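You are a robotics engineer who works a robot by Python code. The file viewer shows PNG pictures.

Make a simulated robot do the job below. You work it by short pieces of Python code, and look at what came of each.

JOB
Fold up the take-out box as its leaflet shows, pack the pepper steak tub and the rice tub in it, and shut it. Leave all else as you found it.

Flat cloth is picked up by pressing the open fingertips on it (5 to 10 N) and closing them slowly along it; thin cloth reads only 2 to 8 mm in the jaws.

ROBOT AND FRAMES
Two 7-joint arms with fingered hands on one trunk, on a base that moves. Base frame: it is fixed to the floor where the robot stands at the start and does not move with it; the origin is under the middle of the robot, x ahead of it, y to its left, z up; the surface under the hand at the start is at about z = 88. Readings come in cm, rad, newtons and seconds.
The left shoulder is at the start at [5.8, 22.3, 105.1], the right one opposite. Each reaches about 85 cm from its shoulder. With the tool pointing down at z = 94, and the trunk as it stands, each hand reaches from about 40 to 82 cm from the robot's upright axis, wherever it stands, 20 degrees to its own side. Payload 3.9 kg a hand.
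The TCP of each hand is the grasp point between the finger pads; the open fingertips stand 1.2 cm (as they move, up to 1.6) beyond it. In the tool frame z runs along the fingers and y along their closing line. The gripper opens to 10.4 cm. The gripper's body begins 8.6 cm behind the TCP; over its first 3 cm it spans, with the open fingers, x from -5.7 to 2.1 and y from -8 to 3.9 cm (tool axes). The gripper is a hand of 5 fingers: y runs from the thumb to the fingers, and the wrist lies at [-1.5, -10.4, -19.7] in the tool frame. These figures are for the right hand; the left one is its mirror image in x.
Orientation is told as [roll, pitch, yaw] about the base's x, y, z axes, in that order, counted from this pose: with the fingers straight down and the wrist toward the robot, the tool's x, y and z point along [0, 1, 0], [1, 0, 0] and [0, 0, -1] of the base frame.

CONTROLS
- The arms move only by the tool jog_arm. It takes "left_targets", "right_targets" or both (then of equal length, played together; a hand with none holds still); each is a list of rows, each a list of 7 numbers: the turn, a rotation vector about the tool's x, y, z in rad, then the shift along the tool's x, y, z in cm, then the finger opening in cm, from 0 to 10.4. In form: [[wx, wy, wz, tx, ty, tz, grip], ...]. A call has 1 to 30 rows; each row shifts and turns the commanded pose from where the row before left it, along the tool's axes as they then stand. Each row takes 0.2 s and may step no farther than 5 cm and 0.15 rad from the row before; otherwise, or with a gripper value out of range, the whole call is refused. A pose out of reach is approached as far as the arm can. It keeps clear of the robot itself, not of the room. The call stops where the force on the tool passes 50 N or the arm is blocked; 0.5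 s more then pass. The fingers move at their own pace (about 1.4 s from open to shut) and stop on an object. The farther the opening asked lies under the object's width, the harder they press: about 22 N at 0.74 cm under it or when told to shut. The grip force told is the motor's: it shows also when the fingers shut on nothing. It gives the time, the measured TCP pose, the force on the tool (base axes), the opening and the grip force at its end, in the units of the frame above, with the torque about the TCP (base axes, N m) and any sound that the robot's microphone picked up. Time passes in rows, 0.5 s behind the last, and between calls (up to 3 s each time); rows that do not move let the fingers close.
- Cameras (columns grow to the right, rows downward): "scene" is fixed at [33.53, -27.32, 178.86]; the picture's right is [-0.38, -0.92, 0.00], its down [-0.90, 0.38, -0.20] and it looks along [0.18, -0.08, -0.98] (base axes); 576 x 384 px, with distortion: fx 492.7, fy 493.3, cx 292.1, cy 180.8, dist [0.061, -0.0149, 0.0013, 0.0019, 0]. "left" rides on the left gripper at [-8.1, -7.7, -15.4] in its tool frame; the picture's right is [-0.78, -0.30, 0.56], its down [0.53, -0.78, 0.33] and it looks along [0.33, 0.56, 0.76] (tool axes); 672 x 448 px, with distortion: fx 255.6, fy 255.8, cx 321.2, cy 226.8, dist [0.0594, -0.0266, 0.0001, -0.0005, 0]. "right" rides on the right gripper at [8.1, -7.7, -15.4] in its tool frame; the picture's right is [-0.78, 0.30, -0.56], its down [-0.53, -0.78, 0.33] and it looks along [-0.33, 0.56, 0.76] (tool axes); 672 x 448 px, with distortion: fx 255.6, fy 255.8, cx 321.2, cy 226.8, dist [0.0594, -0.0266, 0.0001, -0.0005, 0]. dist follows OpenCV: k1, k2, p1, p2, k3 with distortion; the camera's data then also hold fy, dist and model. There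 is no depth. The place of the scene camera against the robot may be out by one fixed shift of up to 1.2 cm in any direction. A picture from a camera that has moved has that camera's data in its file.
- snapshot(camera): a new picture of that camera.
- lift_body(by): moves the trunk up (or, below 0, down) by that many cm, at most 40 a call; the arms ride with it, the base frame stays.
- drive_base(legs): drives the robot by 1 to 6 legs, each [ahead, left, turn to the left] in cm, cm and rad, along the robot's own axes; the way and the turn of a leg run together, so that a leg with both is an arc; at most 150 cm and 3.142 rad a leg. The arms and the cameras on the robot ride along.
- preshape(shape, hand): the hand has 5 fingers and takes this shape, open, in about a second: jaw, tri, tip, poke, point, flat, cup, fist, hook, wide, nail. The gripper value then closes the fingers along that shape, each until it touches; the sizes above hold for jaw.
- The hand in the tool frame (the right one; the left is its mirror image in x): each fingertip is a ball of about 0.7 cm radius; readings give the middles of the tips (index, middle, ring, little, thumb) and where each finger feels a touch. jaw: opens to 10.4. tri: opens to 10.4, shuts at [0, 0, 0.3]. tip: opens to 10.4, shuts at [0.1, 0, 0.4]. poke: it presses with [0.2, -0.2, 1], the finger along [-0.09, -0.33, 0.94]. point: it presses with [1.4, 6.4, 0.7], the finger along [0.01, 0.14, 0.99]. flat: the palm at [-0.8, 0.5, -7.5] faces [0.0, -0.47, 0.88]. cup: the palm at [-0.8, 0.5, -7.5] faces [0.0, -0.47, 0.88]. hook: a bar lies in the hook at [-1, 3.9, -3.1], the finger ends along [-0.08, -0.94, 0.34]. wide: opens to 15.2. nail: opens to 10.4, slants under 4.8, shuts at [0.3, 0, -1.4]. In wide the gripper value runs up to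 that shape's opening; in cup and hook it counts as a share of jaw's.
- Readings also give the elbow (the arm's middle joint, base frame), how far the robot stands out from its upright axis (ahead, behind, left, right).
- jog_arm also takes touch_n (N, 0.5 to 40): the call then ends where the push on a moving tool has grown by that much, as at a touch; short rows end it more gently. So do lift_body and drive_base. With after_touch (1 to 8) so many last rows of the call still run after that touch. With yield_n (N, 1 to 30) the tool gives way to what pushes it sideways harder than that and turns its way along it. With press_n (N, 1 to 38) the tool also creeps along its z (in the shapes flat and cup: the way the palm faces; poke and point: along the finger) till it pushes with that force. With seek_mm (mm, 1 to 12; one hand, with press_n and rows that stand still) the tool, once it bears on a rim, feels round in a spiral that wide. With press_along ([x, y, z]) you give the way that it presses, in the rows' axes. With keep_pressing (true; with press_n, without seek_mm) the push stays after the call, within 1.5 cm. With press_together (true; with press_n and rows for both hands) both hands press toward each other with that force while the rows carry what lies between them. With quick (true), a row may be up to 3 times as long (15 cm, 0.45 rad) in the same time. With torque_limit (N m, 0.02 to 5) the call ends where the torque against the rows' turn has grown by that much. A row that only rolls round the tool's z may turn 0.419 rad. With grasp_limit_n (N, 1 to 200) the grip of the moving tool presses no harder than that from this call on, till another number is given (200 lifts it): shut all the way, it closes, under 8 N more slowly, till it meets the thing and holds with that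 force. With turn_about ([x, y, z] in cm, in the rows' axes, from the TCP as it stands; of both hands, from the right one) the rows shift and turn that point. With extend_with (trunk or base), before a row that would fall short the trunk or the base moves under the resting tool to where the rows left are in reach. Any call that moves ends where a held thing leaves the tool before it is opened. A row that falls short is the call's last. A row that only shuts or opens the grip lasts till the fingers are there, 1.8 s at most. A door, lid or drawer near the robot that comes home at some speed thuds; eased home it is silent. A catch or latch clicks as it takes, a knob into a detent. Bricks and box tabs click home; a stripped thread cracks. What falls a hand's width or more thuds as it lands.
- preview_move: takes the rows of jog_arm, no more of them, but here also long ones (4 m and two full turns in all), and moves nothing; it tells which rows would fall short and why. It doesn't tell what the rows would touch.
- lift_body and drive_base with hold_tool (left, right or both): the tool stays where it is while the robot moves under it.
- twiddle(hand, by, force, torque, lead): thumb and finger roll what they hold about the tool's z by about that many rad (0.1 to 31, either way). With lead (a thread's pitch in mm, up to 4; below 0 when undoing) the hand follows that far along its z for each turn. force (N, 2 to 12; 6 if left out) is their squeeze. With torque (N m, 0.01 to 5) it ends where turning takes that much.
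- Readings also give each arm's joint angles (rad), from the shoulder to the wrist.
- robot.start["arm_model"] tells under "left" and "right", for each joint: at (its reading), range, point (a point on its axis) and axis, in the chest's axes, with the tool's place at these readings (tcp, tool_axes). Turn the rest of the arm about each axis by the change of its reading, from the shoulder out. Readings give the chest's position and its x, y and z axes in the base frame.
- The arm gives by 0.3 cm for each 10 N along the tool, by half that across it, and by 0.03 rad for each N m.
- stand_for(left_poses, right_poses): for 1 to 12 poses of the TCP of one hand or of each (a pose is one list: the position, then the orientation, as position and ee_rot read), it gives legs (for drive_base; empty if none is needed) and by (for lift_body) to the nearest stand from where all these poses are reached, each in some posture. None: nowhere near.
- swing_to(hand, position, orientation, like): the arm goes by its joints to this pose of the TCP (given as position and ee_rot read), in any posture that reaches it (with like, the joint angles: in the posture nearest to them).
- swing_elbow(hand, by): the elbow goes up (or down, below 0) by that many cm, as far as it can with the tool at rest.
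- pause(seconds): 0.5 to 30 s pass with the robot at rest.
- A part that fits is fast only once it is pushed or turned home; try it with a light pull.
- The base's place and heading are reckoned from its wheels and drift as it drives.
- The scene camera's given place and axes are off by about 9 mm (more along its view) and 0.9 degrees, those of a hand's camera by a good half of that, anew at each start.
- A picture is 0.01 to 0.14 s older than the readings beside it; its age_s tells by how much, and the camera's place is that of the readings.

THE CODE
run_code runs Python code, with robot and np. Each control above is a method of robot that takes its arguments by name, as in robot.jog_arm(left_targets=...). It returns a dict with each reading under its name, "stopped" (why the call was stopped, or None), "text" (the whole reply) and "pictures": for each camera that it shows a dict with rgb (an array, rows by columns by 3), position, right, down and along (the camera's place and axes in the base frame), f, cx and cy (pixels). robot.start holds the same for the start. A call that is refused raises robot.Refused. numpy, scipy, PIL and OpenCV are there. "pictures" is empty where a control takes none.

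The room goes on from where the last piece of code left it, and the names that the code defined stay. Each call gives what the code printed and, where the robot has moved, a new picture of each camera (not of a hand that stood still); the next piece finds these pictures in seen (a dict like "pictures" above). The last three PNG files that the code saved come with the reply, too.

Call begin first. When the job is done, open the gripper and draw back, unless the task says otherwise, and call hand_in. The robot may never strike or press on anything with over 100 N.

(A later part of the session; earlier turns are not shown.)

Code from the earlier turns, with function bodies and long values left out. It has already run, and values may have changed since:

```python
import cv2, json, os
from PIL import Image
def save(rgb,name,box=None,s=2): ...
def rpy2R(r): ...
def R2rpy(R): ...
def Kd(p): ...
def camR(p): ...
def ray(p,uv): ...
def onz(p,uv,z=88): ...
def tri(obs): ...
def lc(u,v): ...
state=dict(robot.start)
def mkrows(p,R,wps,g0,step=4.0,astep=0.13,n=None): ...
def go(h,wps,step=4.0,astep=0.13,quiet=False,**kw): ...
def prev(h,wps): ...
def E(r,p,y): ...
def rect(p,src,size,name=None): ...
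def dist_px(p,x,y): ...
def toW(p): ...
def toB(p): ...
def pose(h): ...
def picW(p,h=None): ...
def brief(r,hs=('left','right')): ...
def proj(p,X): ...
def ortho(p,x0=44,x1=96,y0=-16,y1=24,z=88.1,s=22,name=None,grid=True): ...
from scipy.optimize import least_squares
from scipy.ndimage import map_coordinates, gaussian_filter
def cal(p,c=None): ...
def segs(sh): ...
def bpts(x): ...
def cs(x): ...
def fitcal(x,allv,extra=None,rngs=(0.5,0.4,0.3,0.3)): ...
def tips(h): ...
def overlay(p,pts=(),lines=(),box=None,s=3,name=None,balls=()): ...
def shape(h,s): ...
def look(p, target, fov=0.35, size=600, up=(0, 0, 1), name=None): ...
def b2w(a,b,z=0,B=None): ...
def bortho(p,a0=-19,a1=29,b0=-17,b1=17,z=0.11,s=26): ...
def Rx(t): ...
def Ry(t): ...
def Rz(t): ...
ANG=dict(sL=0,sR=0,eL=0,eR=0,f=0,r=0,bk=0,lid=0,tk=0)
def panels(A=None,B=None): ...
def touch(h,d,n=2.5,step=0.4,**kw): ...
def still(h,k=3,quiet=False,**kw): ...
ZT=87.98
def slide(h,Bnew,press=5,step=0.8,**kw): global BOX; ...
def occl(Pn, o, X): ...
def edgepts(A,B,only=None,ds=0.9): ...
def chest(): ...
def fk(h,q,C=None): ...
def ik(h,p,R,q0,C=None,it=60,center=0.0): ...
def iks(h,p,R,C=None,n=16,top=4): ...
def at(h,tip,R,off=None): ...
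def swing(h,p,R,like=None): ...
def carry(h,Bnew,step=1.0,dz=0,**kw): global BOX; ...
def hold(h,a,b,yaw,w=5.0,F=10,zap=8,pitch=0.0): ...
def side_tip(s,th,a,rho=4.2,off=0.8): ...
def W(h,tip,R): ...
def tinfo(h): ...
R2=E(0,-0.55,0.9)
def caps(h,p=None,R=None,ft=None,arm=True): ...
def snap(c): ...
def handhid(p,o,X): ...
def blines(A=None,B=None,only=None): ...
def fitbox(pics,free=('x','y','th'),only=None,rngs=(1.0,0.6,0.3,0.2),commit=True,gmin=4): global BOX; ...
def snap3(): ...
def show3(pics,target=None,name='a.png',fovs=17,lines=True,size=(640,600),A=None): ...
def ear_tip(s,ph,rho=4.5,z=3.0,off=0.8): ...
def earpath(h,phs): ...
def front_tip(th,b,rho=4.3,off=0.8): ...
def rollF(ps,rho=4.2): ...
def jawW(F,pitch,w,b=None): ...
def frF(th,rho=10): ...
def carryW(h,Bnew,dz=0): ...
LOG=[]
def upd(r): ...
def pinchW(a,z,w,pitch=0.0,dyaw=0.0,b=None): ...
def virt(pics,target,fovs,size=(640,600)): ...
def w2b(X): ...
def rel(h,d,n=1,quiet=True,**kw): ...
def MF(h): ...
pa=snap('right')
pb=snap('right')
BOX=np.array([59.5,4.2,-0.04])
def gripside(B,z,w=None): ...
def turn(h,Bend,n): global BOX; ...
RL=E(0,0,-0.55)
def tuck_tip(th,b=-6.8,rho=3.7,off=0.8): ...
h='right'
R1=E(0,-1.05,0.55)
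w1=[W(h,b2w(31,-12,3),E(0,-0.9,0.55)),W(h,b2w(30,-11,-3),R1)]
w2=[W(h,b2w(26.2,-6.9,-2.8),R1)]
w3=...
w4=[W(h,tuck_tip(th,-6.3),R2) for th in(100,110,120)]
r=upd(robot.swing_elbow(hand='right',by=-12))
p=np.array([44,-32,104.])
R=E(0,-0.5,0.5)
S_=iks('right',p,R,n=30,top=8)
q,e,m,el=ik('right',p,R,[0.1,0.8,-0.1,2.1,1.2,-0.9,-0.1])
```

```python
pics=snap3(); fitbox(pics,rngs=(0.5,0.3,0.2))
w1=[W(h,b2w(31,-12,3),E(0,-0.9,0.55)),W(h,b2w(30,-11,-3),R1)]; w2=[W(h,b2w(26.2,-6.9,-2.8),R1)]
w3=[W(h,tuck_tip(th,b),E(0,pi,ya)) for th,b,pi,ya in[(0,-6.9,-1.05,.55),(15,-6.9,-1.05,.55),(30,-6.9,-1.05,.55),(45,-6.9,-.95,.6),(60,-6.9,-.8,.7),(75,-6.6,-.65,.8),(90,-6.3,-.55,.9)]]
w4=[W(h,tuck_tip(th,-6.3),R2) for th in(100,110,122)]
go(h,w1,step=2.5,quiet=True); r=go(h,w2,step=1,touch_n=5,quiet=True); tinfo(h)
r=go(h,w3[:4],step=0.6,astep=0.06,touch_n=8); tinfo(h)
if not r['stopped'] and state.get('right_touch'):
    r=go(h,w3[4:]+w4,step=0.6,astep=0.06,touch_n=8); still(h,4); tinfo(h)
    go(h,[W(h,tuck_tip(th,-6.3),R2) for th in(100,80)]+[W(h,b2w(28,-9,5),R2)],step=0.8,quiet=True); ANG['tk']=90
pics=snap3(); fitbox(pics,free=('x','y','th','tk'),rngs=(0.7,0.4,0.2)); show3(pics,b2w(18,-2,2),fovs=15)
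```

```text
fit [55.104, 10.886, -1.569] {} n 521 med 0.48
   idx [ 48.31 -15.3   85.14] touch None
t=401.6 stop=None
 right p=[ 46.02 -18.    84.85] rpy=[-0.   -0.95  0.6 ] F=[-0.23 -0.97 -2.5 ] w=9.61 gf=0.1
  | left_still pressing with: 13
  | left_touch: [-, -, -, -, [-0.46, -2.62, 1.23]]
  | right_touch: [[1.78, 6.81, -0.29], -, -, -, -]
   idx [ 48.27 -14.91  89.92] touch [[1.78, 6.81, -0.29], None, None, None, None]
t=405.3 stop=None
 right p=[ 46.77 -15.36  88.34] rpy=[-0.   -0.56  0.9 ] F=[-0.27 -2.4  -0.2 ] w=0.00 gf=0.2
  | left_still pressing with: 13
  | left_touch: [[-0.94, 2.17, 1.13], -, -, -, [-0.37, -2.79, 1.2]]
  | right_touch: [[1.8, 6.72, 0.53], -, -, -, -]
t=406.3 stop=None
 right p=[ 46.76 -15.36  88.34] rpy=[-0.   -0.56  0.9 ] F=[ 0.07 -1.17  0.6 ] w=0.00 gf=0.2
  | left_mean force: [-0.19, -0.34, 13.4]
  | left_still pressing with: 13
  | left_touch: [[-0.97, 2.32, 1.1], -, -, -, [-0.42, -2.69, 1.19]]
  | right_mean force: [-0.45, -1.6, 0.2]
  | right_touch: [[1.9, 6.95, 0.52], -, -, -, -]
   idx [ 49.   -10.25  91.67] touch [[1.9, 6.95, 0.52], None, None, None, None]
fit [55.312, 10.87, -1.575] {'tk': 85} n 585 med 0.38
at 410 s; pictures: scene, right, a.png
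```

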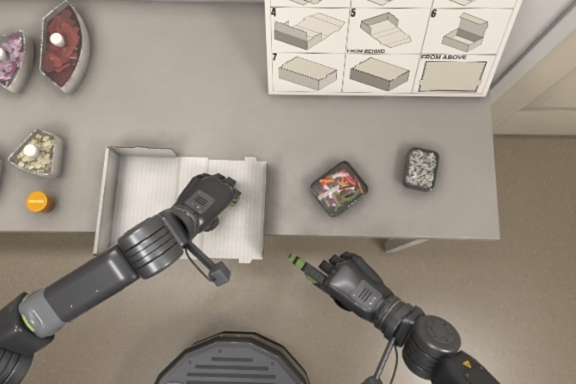

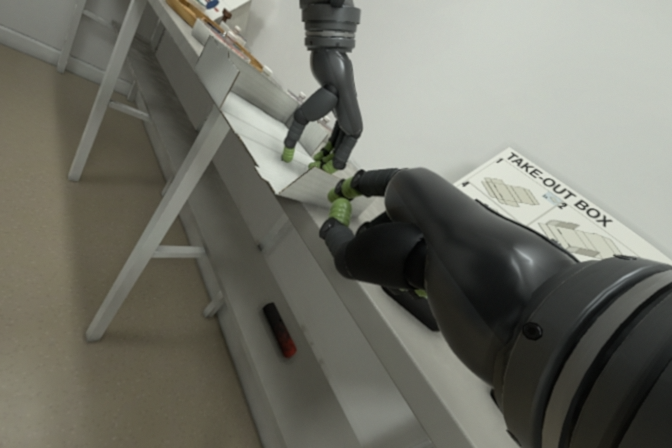

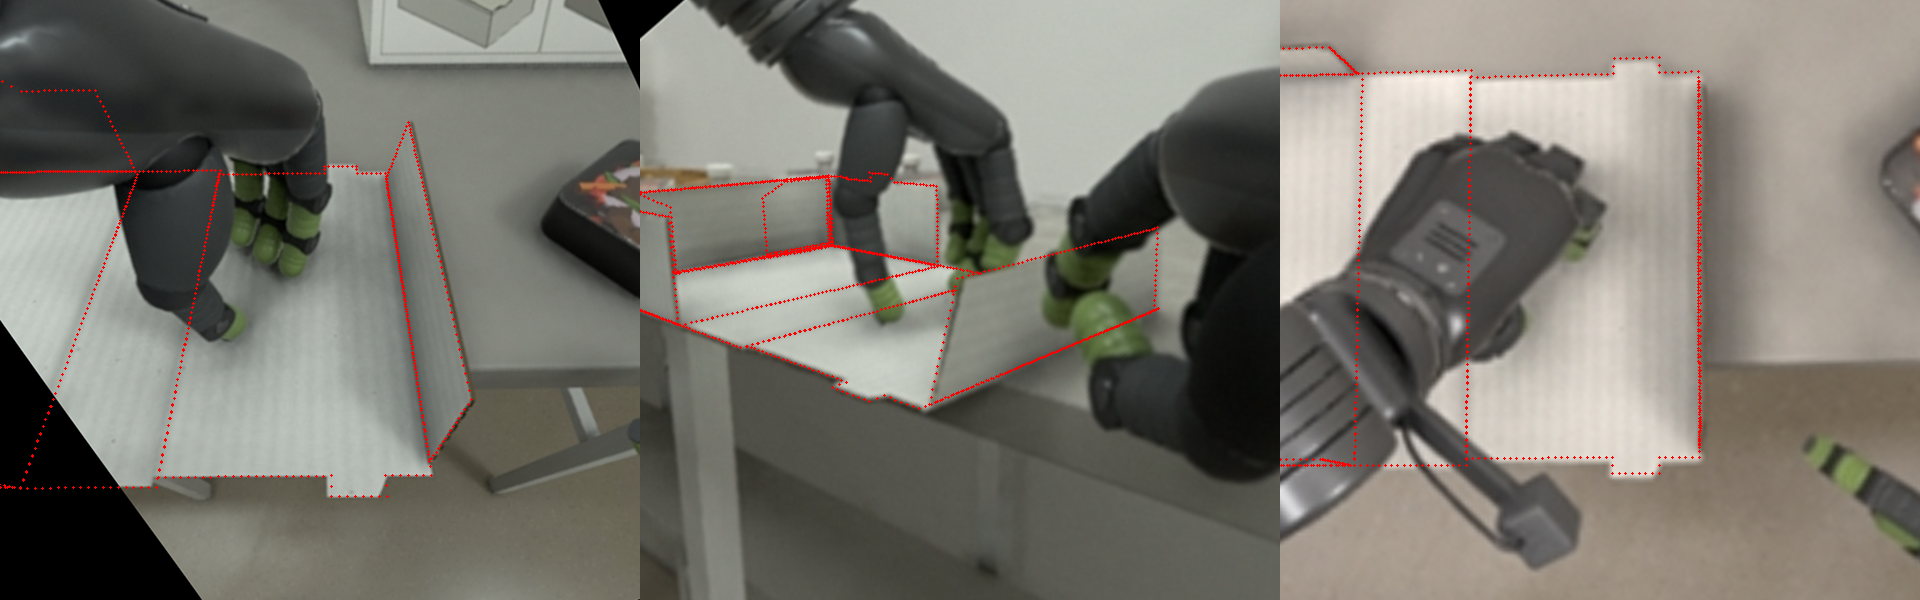

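```python
BOX=np.array([55.22,10.87,-1.572])
p,R=pose('left'); go('left',[(p+[0,0,4],),(p+[0,4,11],)],step=2.5,quiet=True)
hold('left',0,-1.5,-0.6-BOX[2],w=3.0,F=10,zap=11)
def back_tip(th,b=-7.8,rho=4.2,off=0.8):
    t=np.radians(th); return b2w(5.9+rho*np.cos(t)+off*np.sin(t),b,0.08+rho*np.sin(t)-off*np.cos(t))
w1=[W(h,b2w(26,-14,4),E(0,-0.8,0.7)),W(h,b2w(14,-14,-2),R1),W(h,b2w(12,-12,-3),R1)]; w2=[W(h,b2w(10.1,-7.9,-2.9),R1)]
w3=[W(h,back_tip(th,b),E(0,pi,ya)) for th,b,pi,ya in[(0,-7.9,-1.05,.55),(15,-7.9,-1.05,.55),(30,-7.9,-1.05,.55),(45,-7.8,-.95,.6),(60,-7.6,-.8,.7),(75,-7.3,-.65,.8),(89,-7,-.55,.9)]]
pics=snap3(); fitbox(pics,rngs=(0.5,0.3,0.2))
prev(h,w1+w2+w3);
```

```text
t=417.2 stop=None
 left p=[53.72 10.93 89.33] rpy=[ 0.  -0.  -0.6] F=[-0.19  1.44 12.2 ] w=3.07 gf=0.0
  | left_mean force: [-0.1, 0.87, 8.69]
  | left_still pressing with: 10
  | left_touch: [[-0.93, 2.16, 1.22], -, -, -, [-0.29, -2.74, 1.25]]
  | right_mean force: [-0.04, -0.18, -0.14]
fit [55.283, 10.854, -1.575] {} n 739 med 0.32
every row is in reach
right fingertips at the last pose, as now bent (base frame): [[48.2, -9.4, 92.3], [41.5, -15.7, 93.5], [41.7, -17.3, 93.8], [42.1, -18.4, 94.2], [44.4, -11.1, 92.9]]
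at 417 s; pictures: scene, left
```

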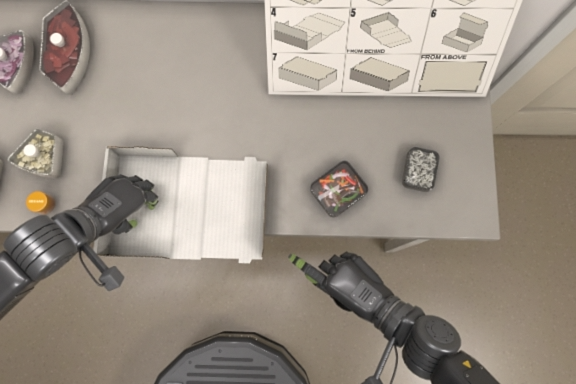

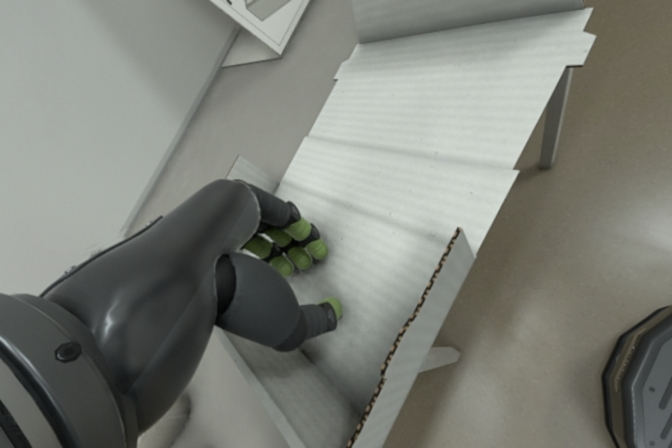

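```python
go(h,w1,step=2,quiet=True,touch_n=6); r=go(h,w2,step=1,touch_n=5,quiet=True); tinfo(h)
r=go(h,w3[:5],step=0.6,astep=0.06,touch_n=8); tinfo(h)
ANG.update(bk=61,lid=-1); pics=snap3(); fitbox(pics,free=('bk','lid','tk'),rngs=(1,0.6,0.3,0.2)); show3(pics,b2w(6,-2,7),fovs=17)
```

```text
idx [47.33  0.66 84.92] touch None
t=434.6 stop=None
 right p=[45.13 -1.72 86.68] rpy=[-0.01 -0.79  0.7 ] F=[-0.07 -2.1  -1.4 ] w=0.02 gf=0.0
  | left_still pressing with: 10
  | left_touch: [[-1.01, 2.31, 1.25], -, -, -, [-0.4, -2.53, 1.13]]
  | right_touch: [[1.84, 7.02, 0.5], -, -, -, -]
   idx [47.69  2.25 91.31] touch [[1.84, 7.02, 0.5], None, None, None, None]
fit [55.283, 10.854, -1.575] {'bk': 65, 'lid': -7, 'tk': 87} n 517 med 0.26
at 435 s; pictures: scene, right, a.png
```

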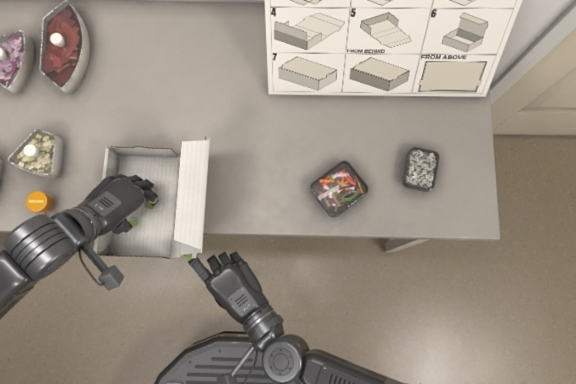

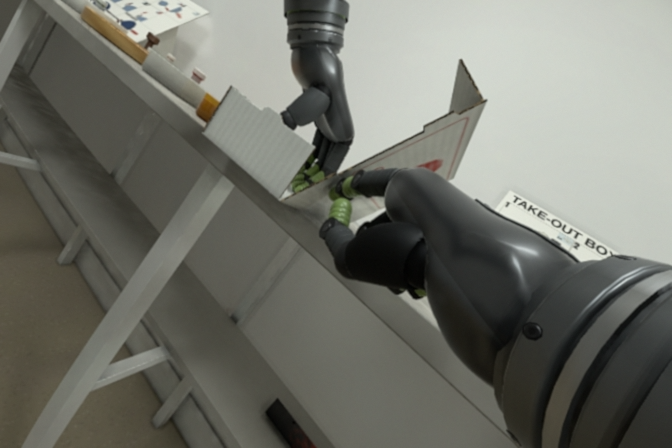

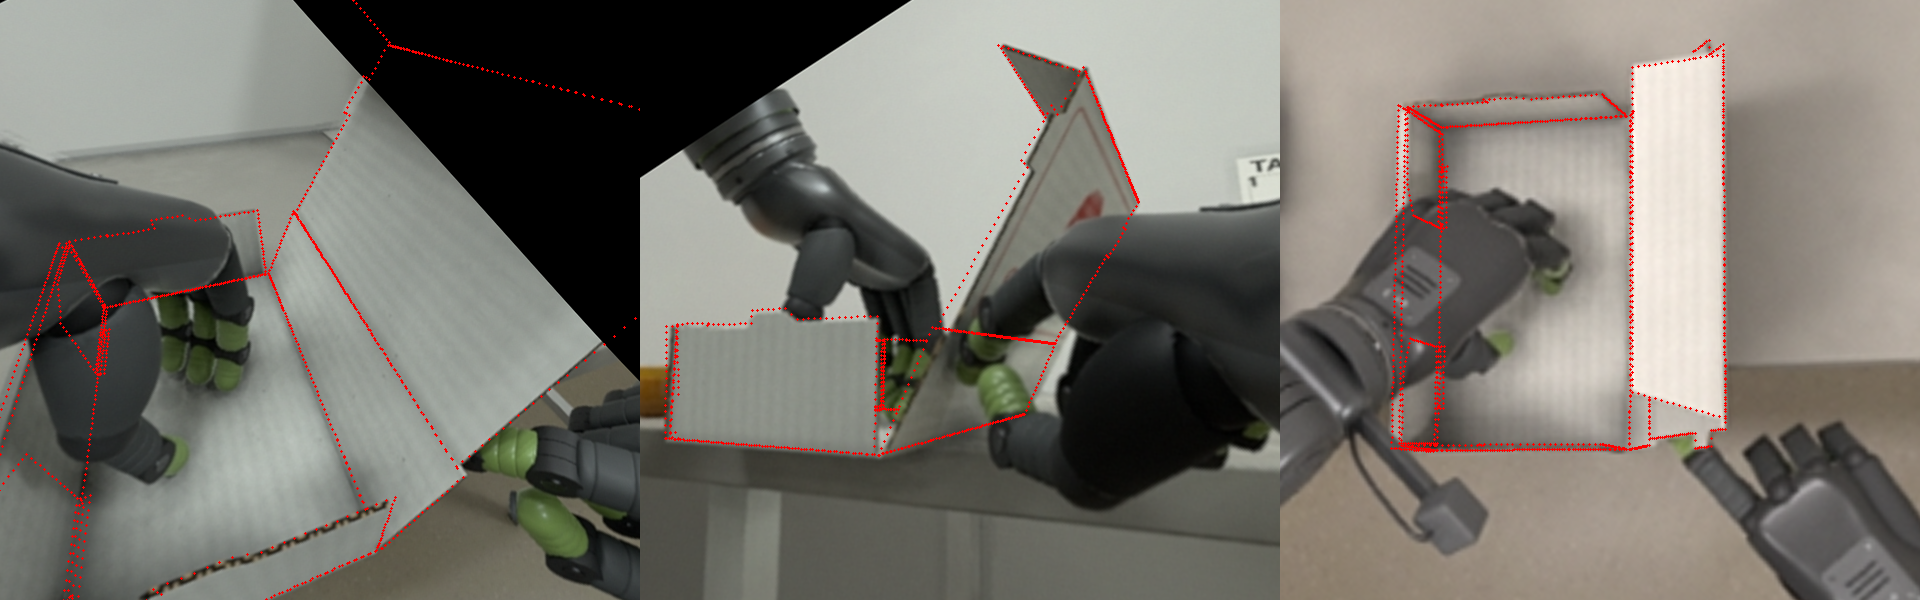

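```python
r=go(h,w3[5:]+[W(h,back_tip(92,-7),E(0,-0.55,0.9))],step=0.5,astep=0.06,touch_n=4); still(h,4); tinfo(h)
ANG.update(bk=90,lid=0,tk=85); pics=snap3(); fitbox(pics,free=('bk','lid','tk'),rngs=(1,0.6,0.3,0.2)); show3(pics,b2w(4,-2,7),fovs=17)
go(h,[W(h,back_tip(70,-7),R2),W(h,back_tip(45,-7.5,rho=4.6),R2),W(h,b2w(14,-14,3),R2),W(h,b2w(20,-16,8),R2)],step=1,quiet=True)
ANG.update(bk=57); pics=snap3(); fitbox(pics,free=('bk','lid','tk'),rngs=(1,0.6,0.3,0.2)); show3(pics,b2w(4,-2,7),fovs=17,name='b.png')
```

```text
t=436.4 stop=None
 right p=[46.26 -0.83 89.27] rpy=[-0.   -0.55  0.9 ] F=[-0.13 -1.47 -0.6 ] w=0.02 gf=0.1
  | left_still pressing with: 10
  | left_touch: [[-1.02, 2.32, 1.2], -, -, -, [-0.4, -2.7, 1.18]]
  | right_touch: [[1.91, 6.78, 0.46], -, -, -, -]
t=437.7 stop=None
 right p=[46.26 -0.84 89.27] rpy=[-0.   -0.55  0.9 ] F=[-0.31 -1.55  0.  ] w=9.58 gf=0.1
  | left_mean force: [0.56, 0.8, 9.62]
  | left_still pressing with: 10
  | left_touch: [[-1.0, 2.3, 1.23], -, -, -, [-0.32, -2.69, 1.24]]
  | right_mean force: [-0.99, -0.79, -0.16]
  | right_touch: [[1.79, 6.82, 0.47], -, -, -, -]
   idx [48.56  4.05 92.6 ] touch [[1.79, 6.82, 0.47], None, None, None, None]
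fit [55.283, 10.854, -1.575] {'bk': 94, 'lid': -5, 'tk': 85} n 530 med 0.5
fit [55.283, 10.854, -1.575] {'bk': 58, 'lid': -4, 'tk': 83} n 582 med 0.25
at 443 s; pictures: scene, right, a.png, b.png
```

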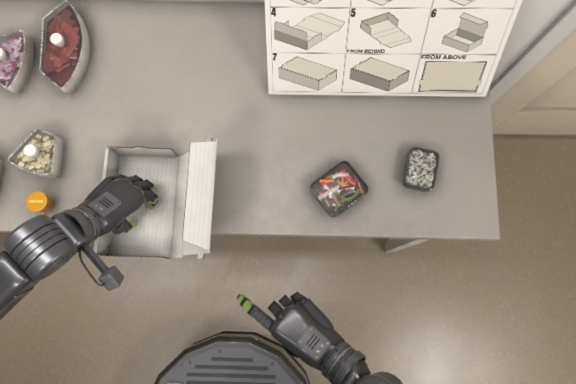

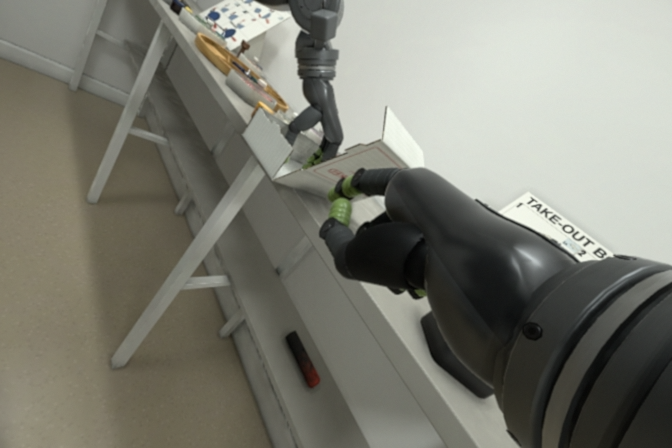

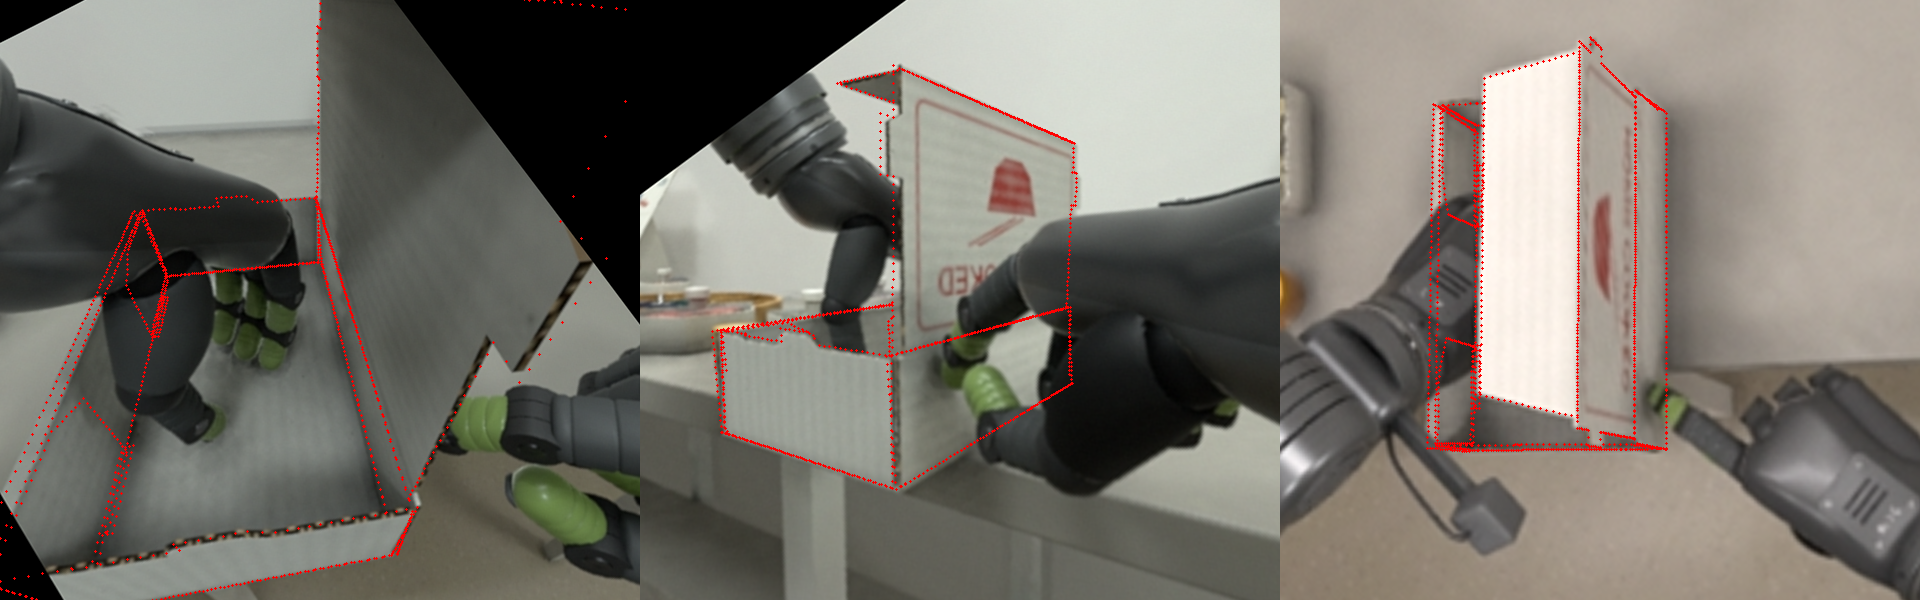

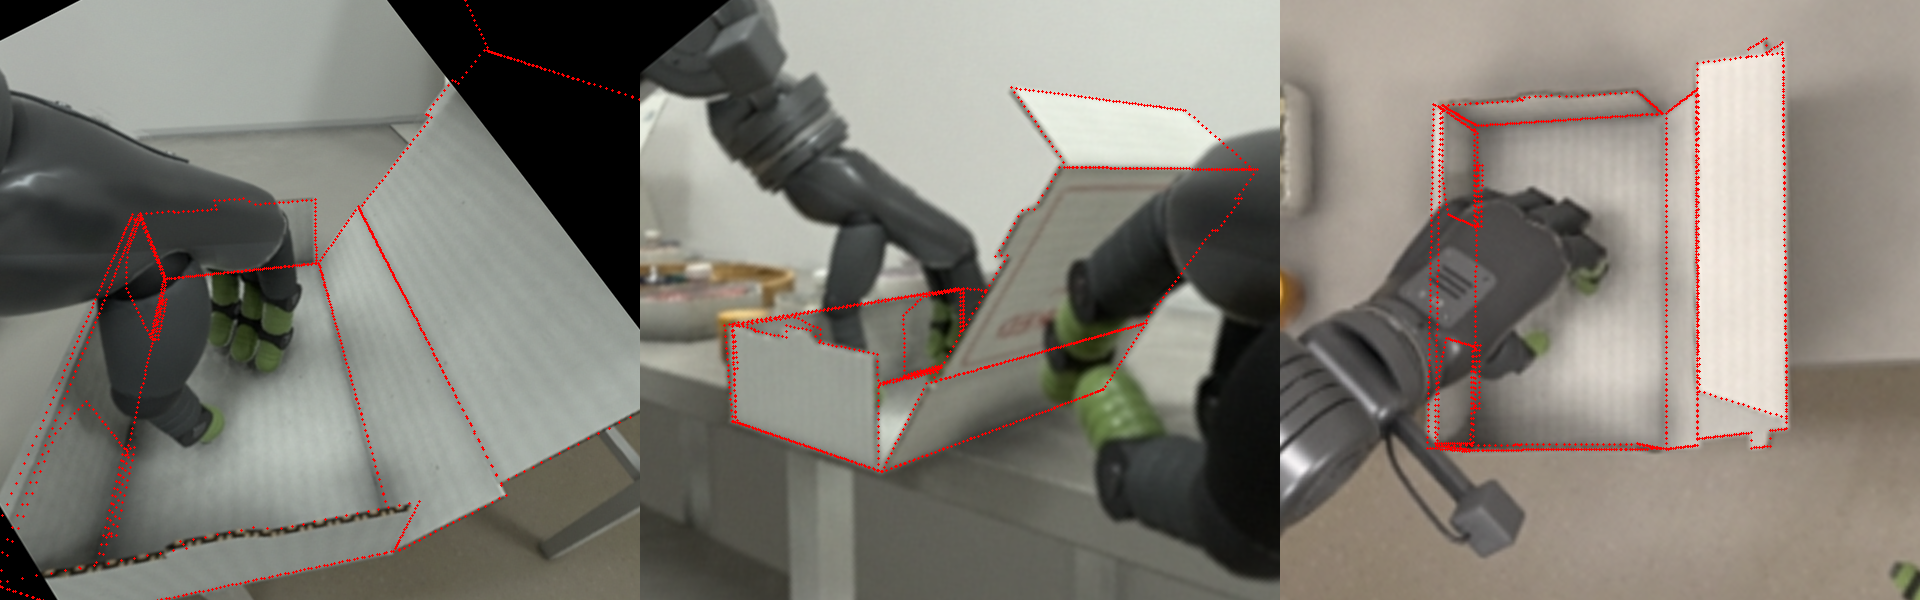

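```python
go('right',[([40,-24,100],E(0,-0.5,0.7))],quiet=True)
h='left'; p,R=pose(h); go(h,[(p+[0,0,4],),(p+[-1,0,9],)],step=2,quiet=True)
Rn=E(0,0,-0.08)
wp=[(b2w(1.2,-9.63,9),Rn,4.0)]
go(h,wp,step=2,quiet=True); pics=snap3(); fitbox(pics,rngs=(0.6,0.3,0.2))
prev(h,[(b2w(1.2,-9.63,3.4),Rn),(b2w(1.2,-9.63,3.4)+[5.5,-5,0],Rn)])
r=go(h,[(b2w(1.2,-9.63,3.4),Rn)],step=0.6,touch_n=4)
go(h,[(None,None,1.5)],quiet=True); go(h,[(None,None,0.0)],grasp_limit_n=10,quiet=True); still(h,3)
pics=snap3(); fitbox(pics,rngs=(1.2,0.6,0.3,0.2))
carry(h,[60.8,6,-np.pi/2],step=0.8,dz=0.05,touch_n=6)
pics=snap3(); fitbox(pics,rngs=(1.2,0.6,0.3,0.2)); show3(pics,b2w(3,0,4),fovs=18)
```

```text
fit [55.215, 10.866, -1.573] {} n 742 med 0.28
every row is in reach
left fingertips at the last pose, as now bent (base frame): [[53.2, -12.0, 90.8], [54.0, -10.5, 90.8], [54.9, -9.1, 91.2], [55.8, -7.8, 92.4], [48.6, -8.8, 90.9]]
t=450.9 stop=None
 left p=[45.65  9.47 91.23] rpy=[-0.    0.   -0.08] F=[-0.08  0.18 -1.1 ] w=3.76 gf=0.1
t=454.1 stop=None
 left p=[45.64  9.46 91.24] rpy=[ 0.    0.   -0.08] F=[-0.29  0.42 -0.5 ] w=0.01 gf=10.5
  | left_mean force: [-0.08, -0.08, -0.34]
  | left_touch: [[-0.6, 0.29, 0.36], [1.05, -0.05, 0.43], [2.57, -0.36, 0.17], -, [-0.02, -0.09, 0.31]]
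  | right_mean force: [0.14, 0.27, 0.05]
fit [55.16, 11.694, -1.471] {} n 648 med 0.38
t=457.4 stop=None
 left p=[51.24  4.87 91.18] rpy=[ 0.    0.01 -0.18] F=[-0.58  0.08  0.4 ] w=0.01 gf=9.4
  | left_touch: [[-0.77, 0.32, 0.38], [1.06, -0.04, 0.39], [2.58, -0.37, 0.03], -, [0.08, -0.05, 0.3]]
fit [60.809, 6.354, -1.544] {} n 583 med 0.38
at 457 s; pictures: scene, right, left, a.png
```

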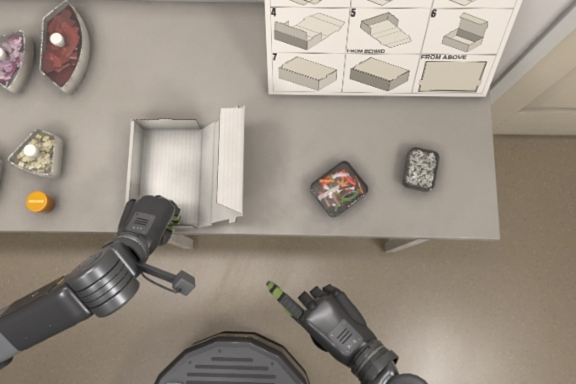

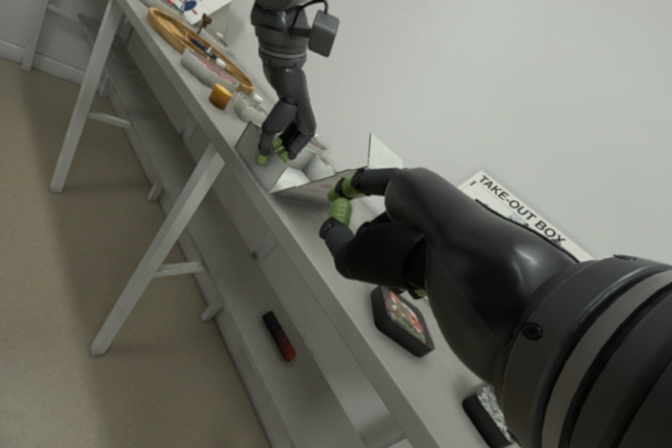

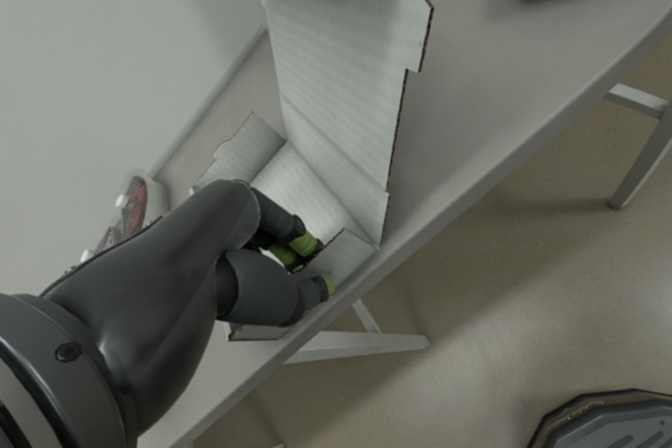

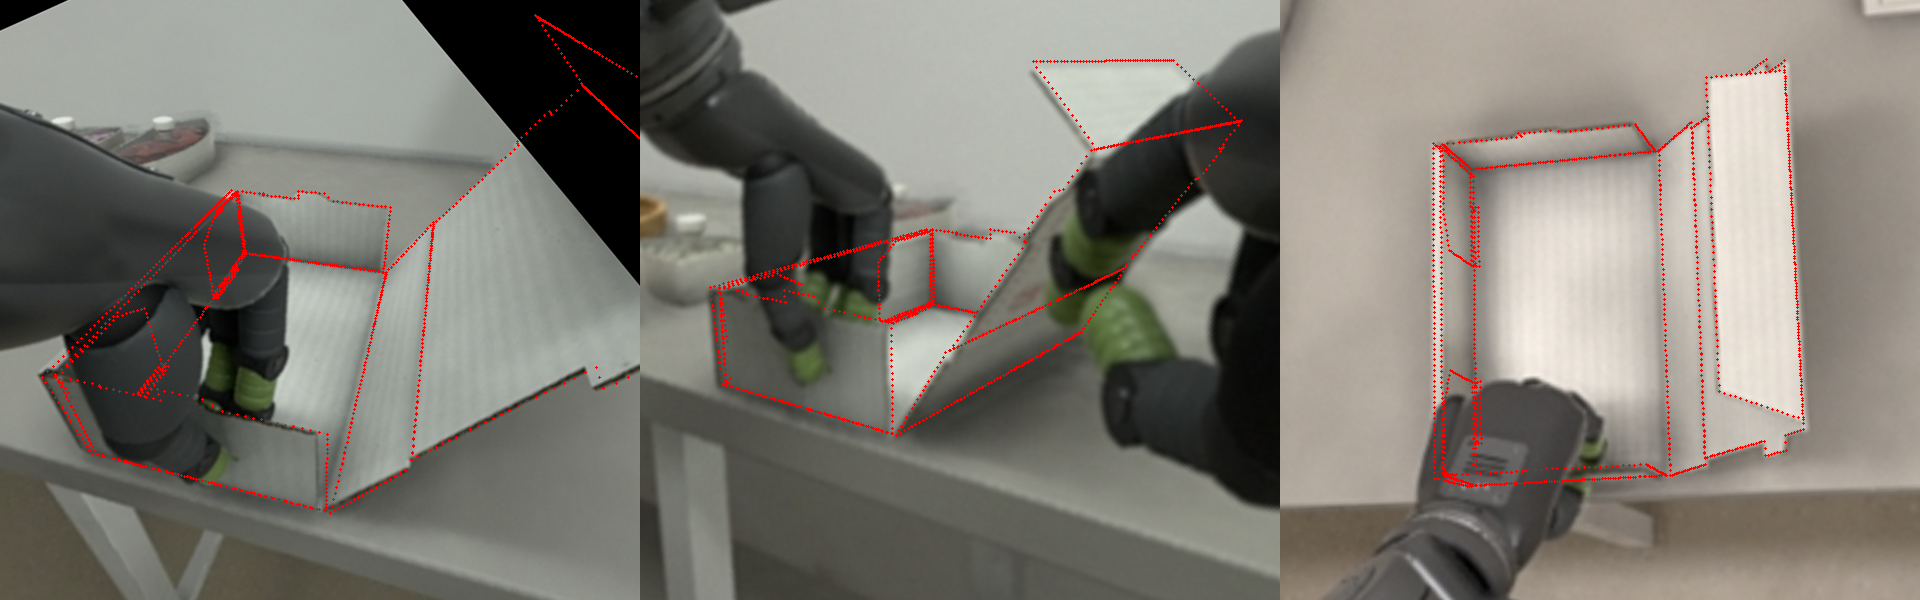

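```python
go('left',[(None,None,3.5)],quiet=True); still('left',2,quiet=True)
p,R=pose('left'); go('left',[(p+[0,0,7],),([50,24,106],E(0,-0.2,-0.6))],step=2.5,quiet=True)
shape('right','jaw'); h='right'
go(h,[([48,-36,99],E(0,-0.6,0.1))],quiet=True); t1=snap('right')
go(h,[([54,-52,100],E(0,-0.5,0.1))],quiet=True); t2=snap('right')
p=np.array([57,-34,108.]);R=E(0,0,0)
q,e,m,el=ik('right',p,R,[1.4,0.8,-1.3,1.7,1.2,-1.3,1.0]);print(q,e,m,el)
go(h,[([54,-40,108],E(0,-0.2,0.1))],quiet=True); print(state['right_joint angles'])
```

```text
[ 1.57  1.02 -1.24  1.56  1.23 -1.31  0.53] 0.002311101666298814 0.6984243432971791 [ 20.69 -48.56 118.86]
[2.1, 1.48, -2.529, 2.272, 2.843, 0.101, -1.508]
at 468 s; pictures: scene, right, left
```

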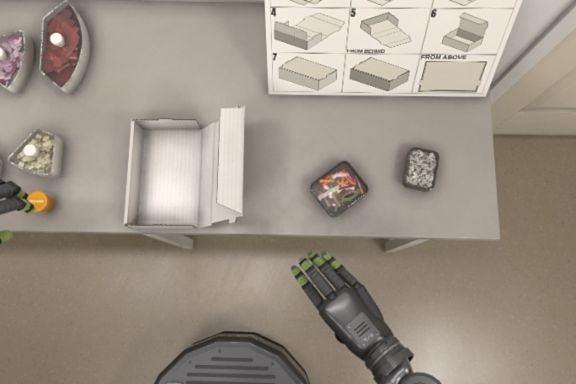

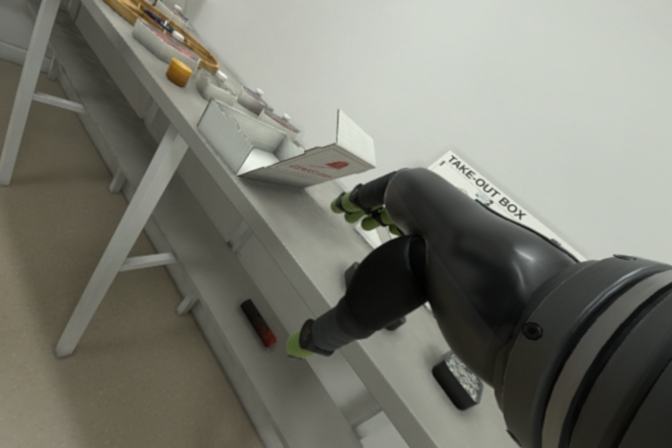

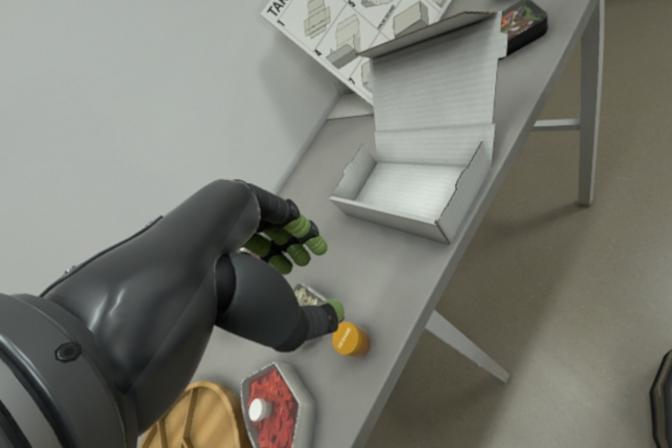

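```python
for t in LOG[-7:]:
    print([l for l in t.split('\n') if 'reach' in l or 'stopped' in l])
print(pose('right')[0],R2rpy(pose('right')[1]))
p,R=pose('right'); go('right',[(p+[0,0,7],)])
p=np.array([52,-34,110.]);R=E(0,0,0)
q,e,m,el=ik('right',p,R,[1.4,0.8,-1.3,1.7,1.2,-1.3,1.0]);print(q,e,m,el)
```

```text
[]
[]
['right hand out of reach, approached as far as the arm can: row 1 (row 1: joint 3, 5 at its end (1 is at the shoulder); short by 1.2 cm and 0.035 rad)']
[]
['right hand out of reach, approached as far as the arm can: row 1 (row 1: joint 3, 5 at its end (1 is at the shoulder); short by 3.0 cm and 0.052 rad)']
[]
['right hand out of reach, approached as far as the arm can: row 1 (row 1: joint 3, 5 at its end (1 is at the shoulder); short by 3.6 cm and 0.087 rad)']
[ 40.33 -21.6   96.26] [ 0.   -0.55  0.71]
t=470.1 stop=None
 right p=[ 40.41 -21.64  96.45] rpy=[ 0.   -0.55  0.7 ] F=[ 0.39 -0.16 -0.2 ] w=9.67 gf=0.1
  | right hand out of reach, approached as far as the arm can: row 1 (row 1: joint 3, 5 at its end (1 is at the shoulder); short by 3.3 cm and 0.0 rad)
[ 1.59  1.14 -1.21  1.75  1.27 -1.38  0.6 ] 0.002624900688278619 0.6276140492300073 [ 17.36 -50.56 119.43]
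at 470 s; pictures: scene
```

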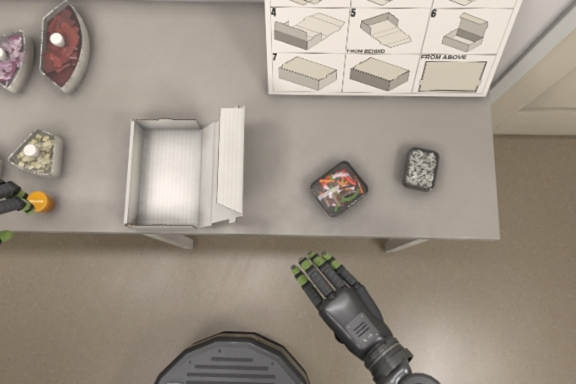

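```python
_upd2=upd
def upd(r):
    for l in r.get('text','').split('\n'):
        if 'out of reach' in l: print('!!! ',l)
    return _upd2(r)
r=upd(robot.lift_body(by=7)); brief(r)
p=np.array([44,-30,112.]);R=E(0,-0.1,0.3)
q0=np.array(state['right_joint angles']); q,e,m,el=ik('right',p,R,[1.2,1.1,-1.1,2.0,1.2,-1.2,0.6]);print(q0,q,e,m,el)
for t in np.linspace(0,1,7):
    P_,R_,pts,_=fk('right',q0+(q-q0)*t); print(P_,R2rpy(R_),pts[3])
```

```text
t=473.8 stop=None
 left p=[ 49.86  24.06 113.11] rpy=[ 0.   -0.21 -0.6 ] F=[0.33 0.25 0.  ] w=3.32 gf=0.2
 right p=[ 40.38 -21.46 103.42] rpy=[ 0.   -0.55  0.7 ] F=[ 0.54  0.01 -0.1 ] w=9.67 gf=0.1
[ 2.12  1.44 -2.58  2.26  2.7   0.12 -1.33] [ 1.22  1.36 -1.01  2.11  1.3  -1.12  0.47] 0.0005255601956950879 0.3999010359143331 [  9.46 -53.38 123.73]
[ 40.35 -21.36 103.44] [-0.   -0.55  0.7 ] [  6.49 -54.03 126.94]
[ 39.45 -18.26 106.4 ] [ 0.07 -0.57  0.83] [  7.27 -53.9  126.75]
[ 38.35 -17.16 107.77] [ 0.12 -0.5   0.91] [  7.97 -53.77 126.42]
[ 38.12 -18.05 108.19] [ 0.13 -0.37  0.92] [  8.57 -53.64 125.94]
[ 39.23 -20.69 108.58] [ 0.11 -0.23  0.83] [  9.04 -53.53 125.32]
[ 41.42 -24.74 109.7 ] [ 0.06 -0.12  0.62] [  9.35 -53.44 124.58]
[ 44. -30. 112.] [-0.  -0.1  0.3] [  9.46 -53.38 123.73]
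at 474 s; pictures: scene, right, left
```

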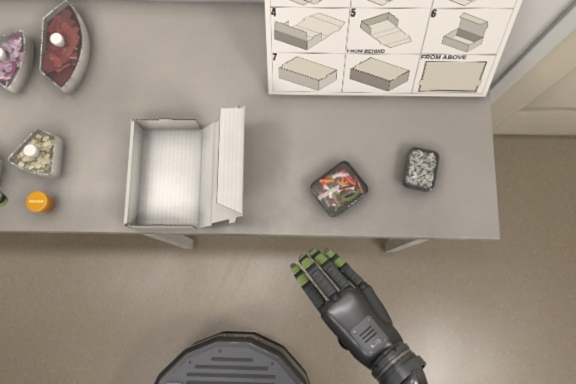

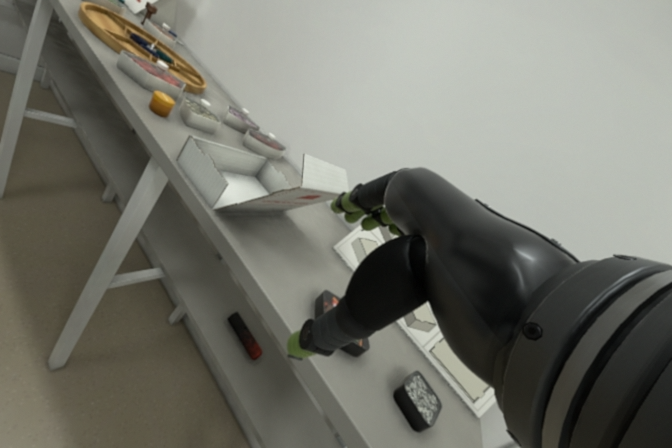

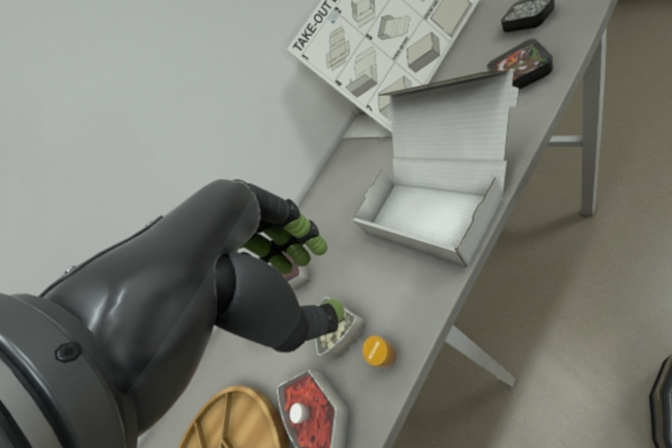

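```python
swing('right',p,R,q)
go(h,[([56,-36,101],E(0,-0.15,0.1))]); t1=snap('right'); print(state['right_joint angles'])
go(h,[([62,-50,101],E(0,-0.15,0.1))]); t2=snap('right'); print(state['right_joint angles'])
t3=snap('scene')
look(t1,[59,-25.5,90],0.3,800,up=(0,0,1),name='a.png'); look(t2,[63,-40.5,90],0.3,800,name='b.png');
```

```text
t=479.4 stop=None
 right p=[ 44.04 -30.08 112.17] rpy=[-0.  -0.1  0.3] F=[-0.52 -0.55 -0.7 ] w=9.67 gf=0.1
  q [1.222, 1.358, -1.0, 2.121, 1.295, -1.127, 0.483] elbow [  9.6  -53.43 123.62]
t=481.3 stop=None
 right p=[ 55.94 -36.08 100.91] rpy=[ 0.   -0.15  0.1 ] F=[ 0.29  0.34 -0.4 ] w=9.67 gf=0.1
[1.052, 1.136, -1.086, 1.667, 1.021, -0.866, 0.492]
t=483.3 stop=None
 right p=[ 61.93 -49.92 100.97] rpy=[-0.   -0.15  0.1 ] F=[-0.01  0.54 -0.3 ] w=9.67 gf=0.0
[1.129, 1.011, -0.995, 1.025, 1.429, -0.826, -0.22]
at 484 s; pictures: scene, right, a.png, b.png
```

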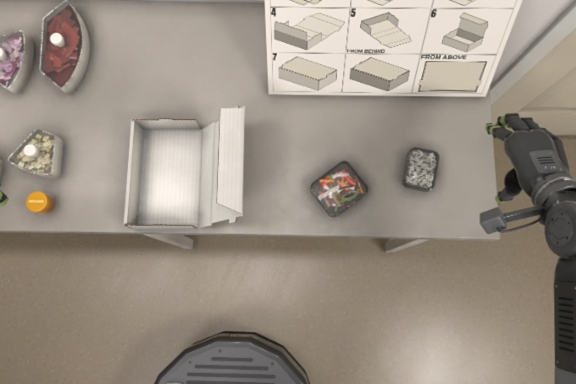

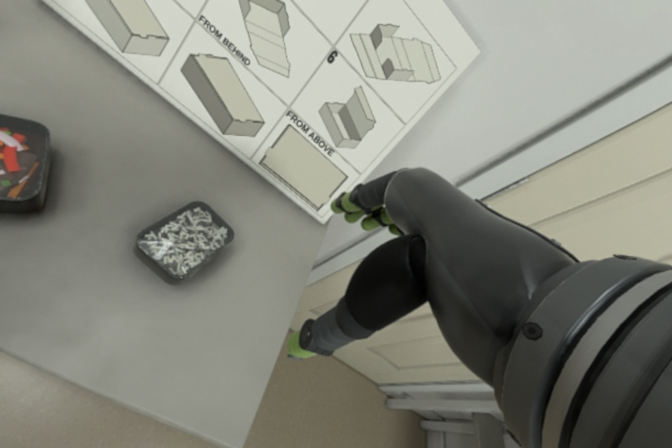

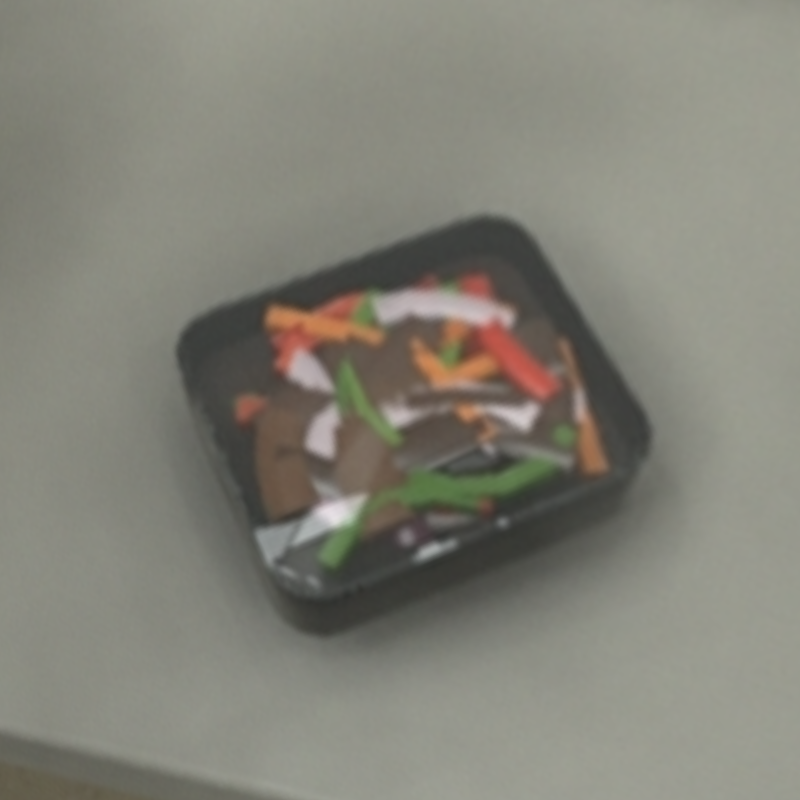

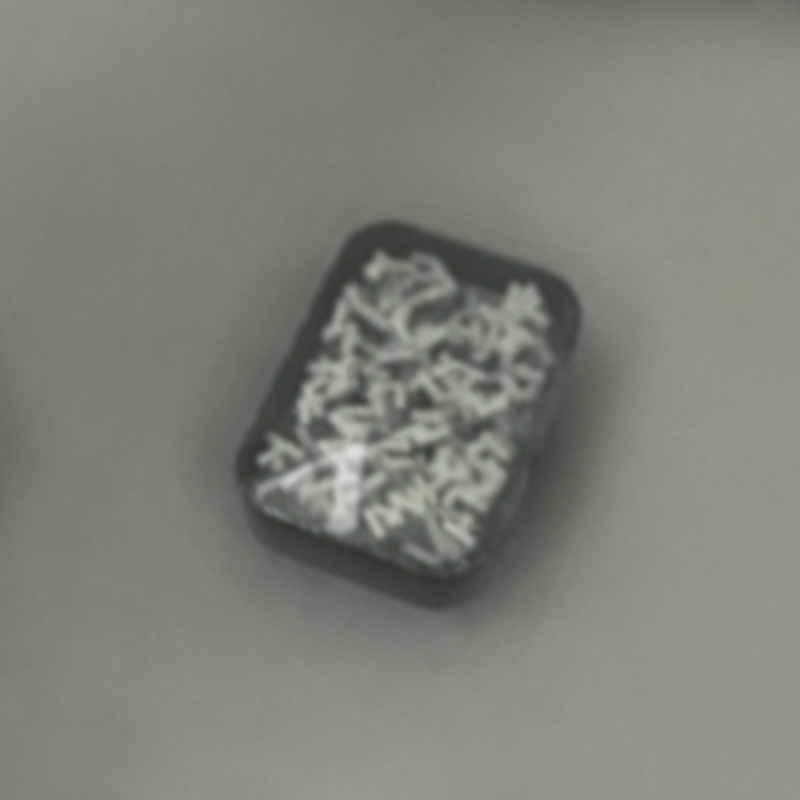

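```python
def rrect(T,z,shrink=0,n=8):
    cx,cy,th,L,Wd,H,rc=T[:7]; L=L-2*shrink;Wd=Wd-2*shrink; pts=[]
    for k,(sx,sy) in enumerate([(1,1),(-1,1),(-1,-1),(1,-1)]):
        for t in np.linspace(0,np.pi/2,n)+k*np.pi/2: pts.append([sx*(L/2-rc)+rc*np.cos(t),sy*(Wd/2-rc)+rc*np.sin(t),0])
    return np.array(pts)@Rz(th).T+[cx,cy,ZT+z]
def fittub(T,pics,free=range(8),zb=0):
    T=np.array(T,float); free=list(free)
    def hull(T,q): return cv2.convexHull(proj(q,np.r_[rrect(T,T[5]),rrect(T,zb,T[7])]).astype(np.float32))[:,0]
    for rng in(5,3,2):
        obs=[]
        for p in pics:
            q=cal(p); g=gaussian_filter(np.asarray(p['rgb'],float).mean(2),0.6); Hh=hull(T,q); c=Hh.mean(0); ob=[]
            for i in range(len(Hh)):
                a,b=Hh[i],Hh[(i+1)%len(Hh)]; l=np.linalg.norm(b-a)
                if l<1e-3: continue
                n=np.array([b[1]-a[1],a[0]-b[0]])/l; n*=np.sign(n@(a-c))
                for t in np.arange(0,l,2):
                    uv=a+(b-a)*t/l+np.arange(-rng,rng+.01,.25)[:,None]*n
                    if uv.min()<2 or uv[:,0].max()>g.shape[1]-3 or uv[:,1].max()>g.shape[0]-3: continue
                    gr=np.gradient(map_coordinates(g,[uv[:,1],uv[:,0]],order=1)); k=np.argmax(gr)
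                    if gr[k]>1.5 and 0<k<len(gr)-1: ob.append(uv[k])
            obs.append((q,np.array(ob)))
        def res(v):
            T2=T.copy();T2[free]=v;o=[]
            for q,ob in obs:
                if not len(ob): continue
                Hh=hull(T2,q).astype(float); d=np.roll(Hh,-1,0)-Hh; n=np.c_[d[:,1],-d[:,0]]/np.linalg.norm(d,axis=1)[:,None]; n*=np.sign((n*(Hh-Hh.mean(0))).sum(1))[:,None]
                o.append(((ob[:,None]-Hh[None])*n[None]).sum(2).max(1))
            return np.concatenate(o)
        s=least_squares(res,T[free],loss='cauchy',f_scale=0.7,diff_step=1e-3); T[free]=s.x
    print(T,np.median(abs(s.fun)).round(2)); return T
TS=fittub([59,-25.5,0.68,8.2,8.5,2.9,1.0,0.2],[t1,t2,t3,pa,pb])
TR=fittub([62.8,-40.5,-0.16,7.8,5.6,2.9,1.0,0.2],[t2,t3,pb])
def tl(T): 
    a=rrect(T,T[5]);b=rrect(T,0,T[7]); return [(x[i],x[(i+1)%len(x)]) for x in(a,b) for i in range(len(x))]
ims=[overlay(look(p,[T[0],T[1],90],0.28,600),lines=tl(T),s=1) for p,T in((t1,TS),(t2,TR),(pb,TR))]
Image.fromarray(np.hstack(ims)).save('a.png')
```

```text
[ 59.09 -25.61   0.67   7.48   8.72   2.49   1.24  -0.01] 0.44
[ 63.2  -40.76  -0.2    7.55   5.6    2.39   1.14   0.04] 0.21
at 484 s; pictures: a.png
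```

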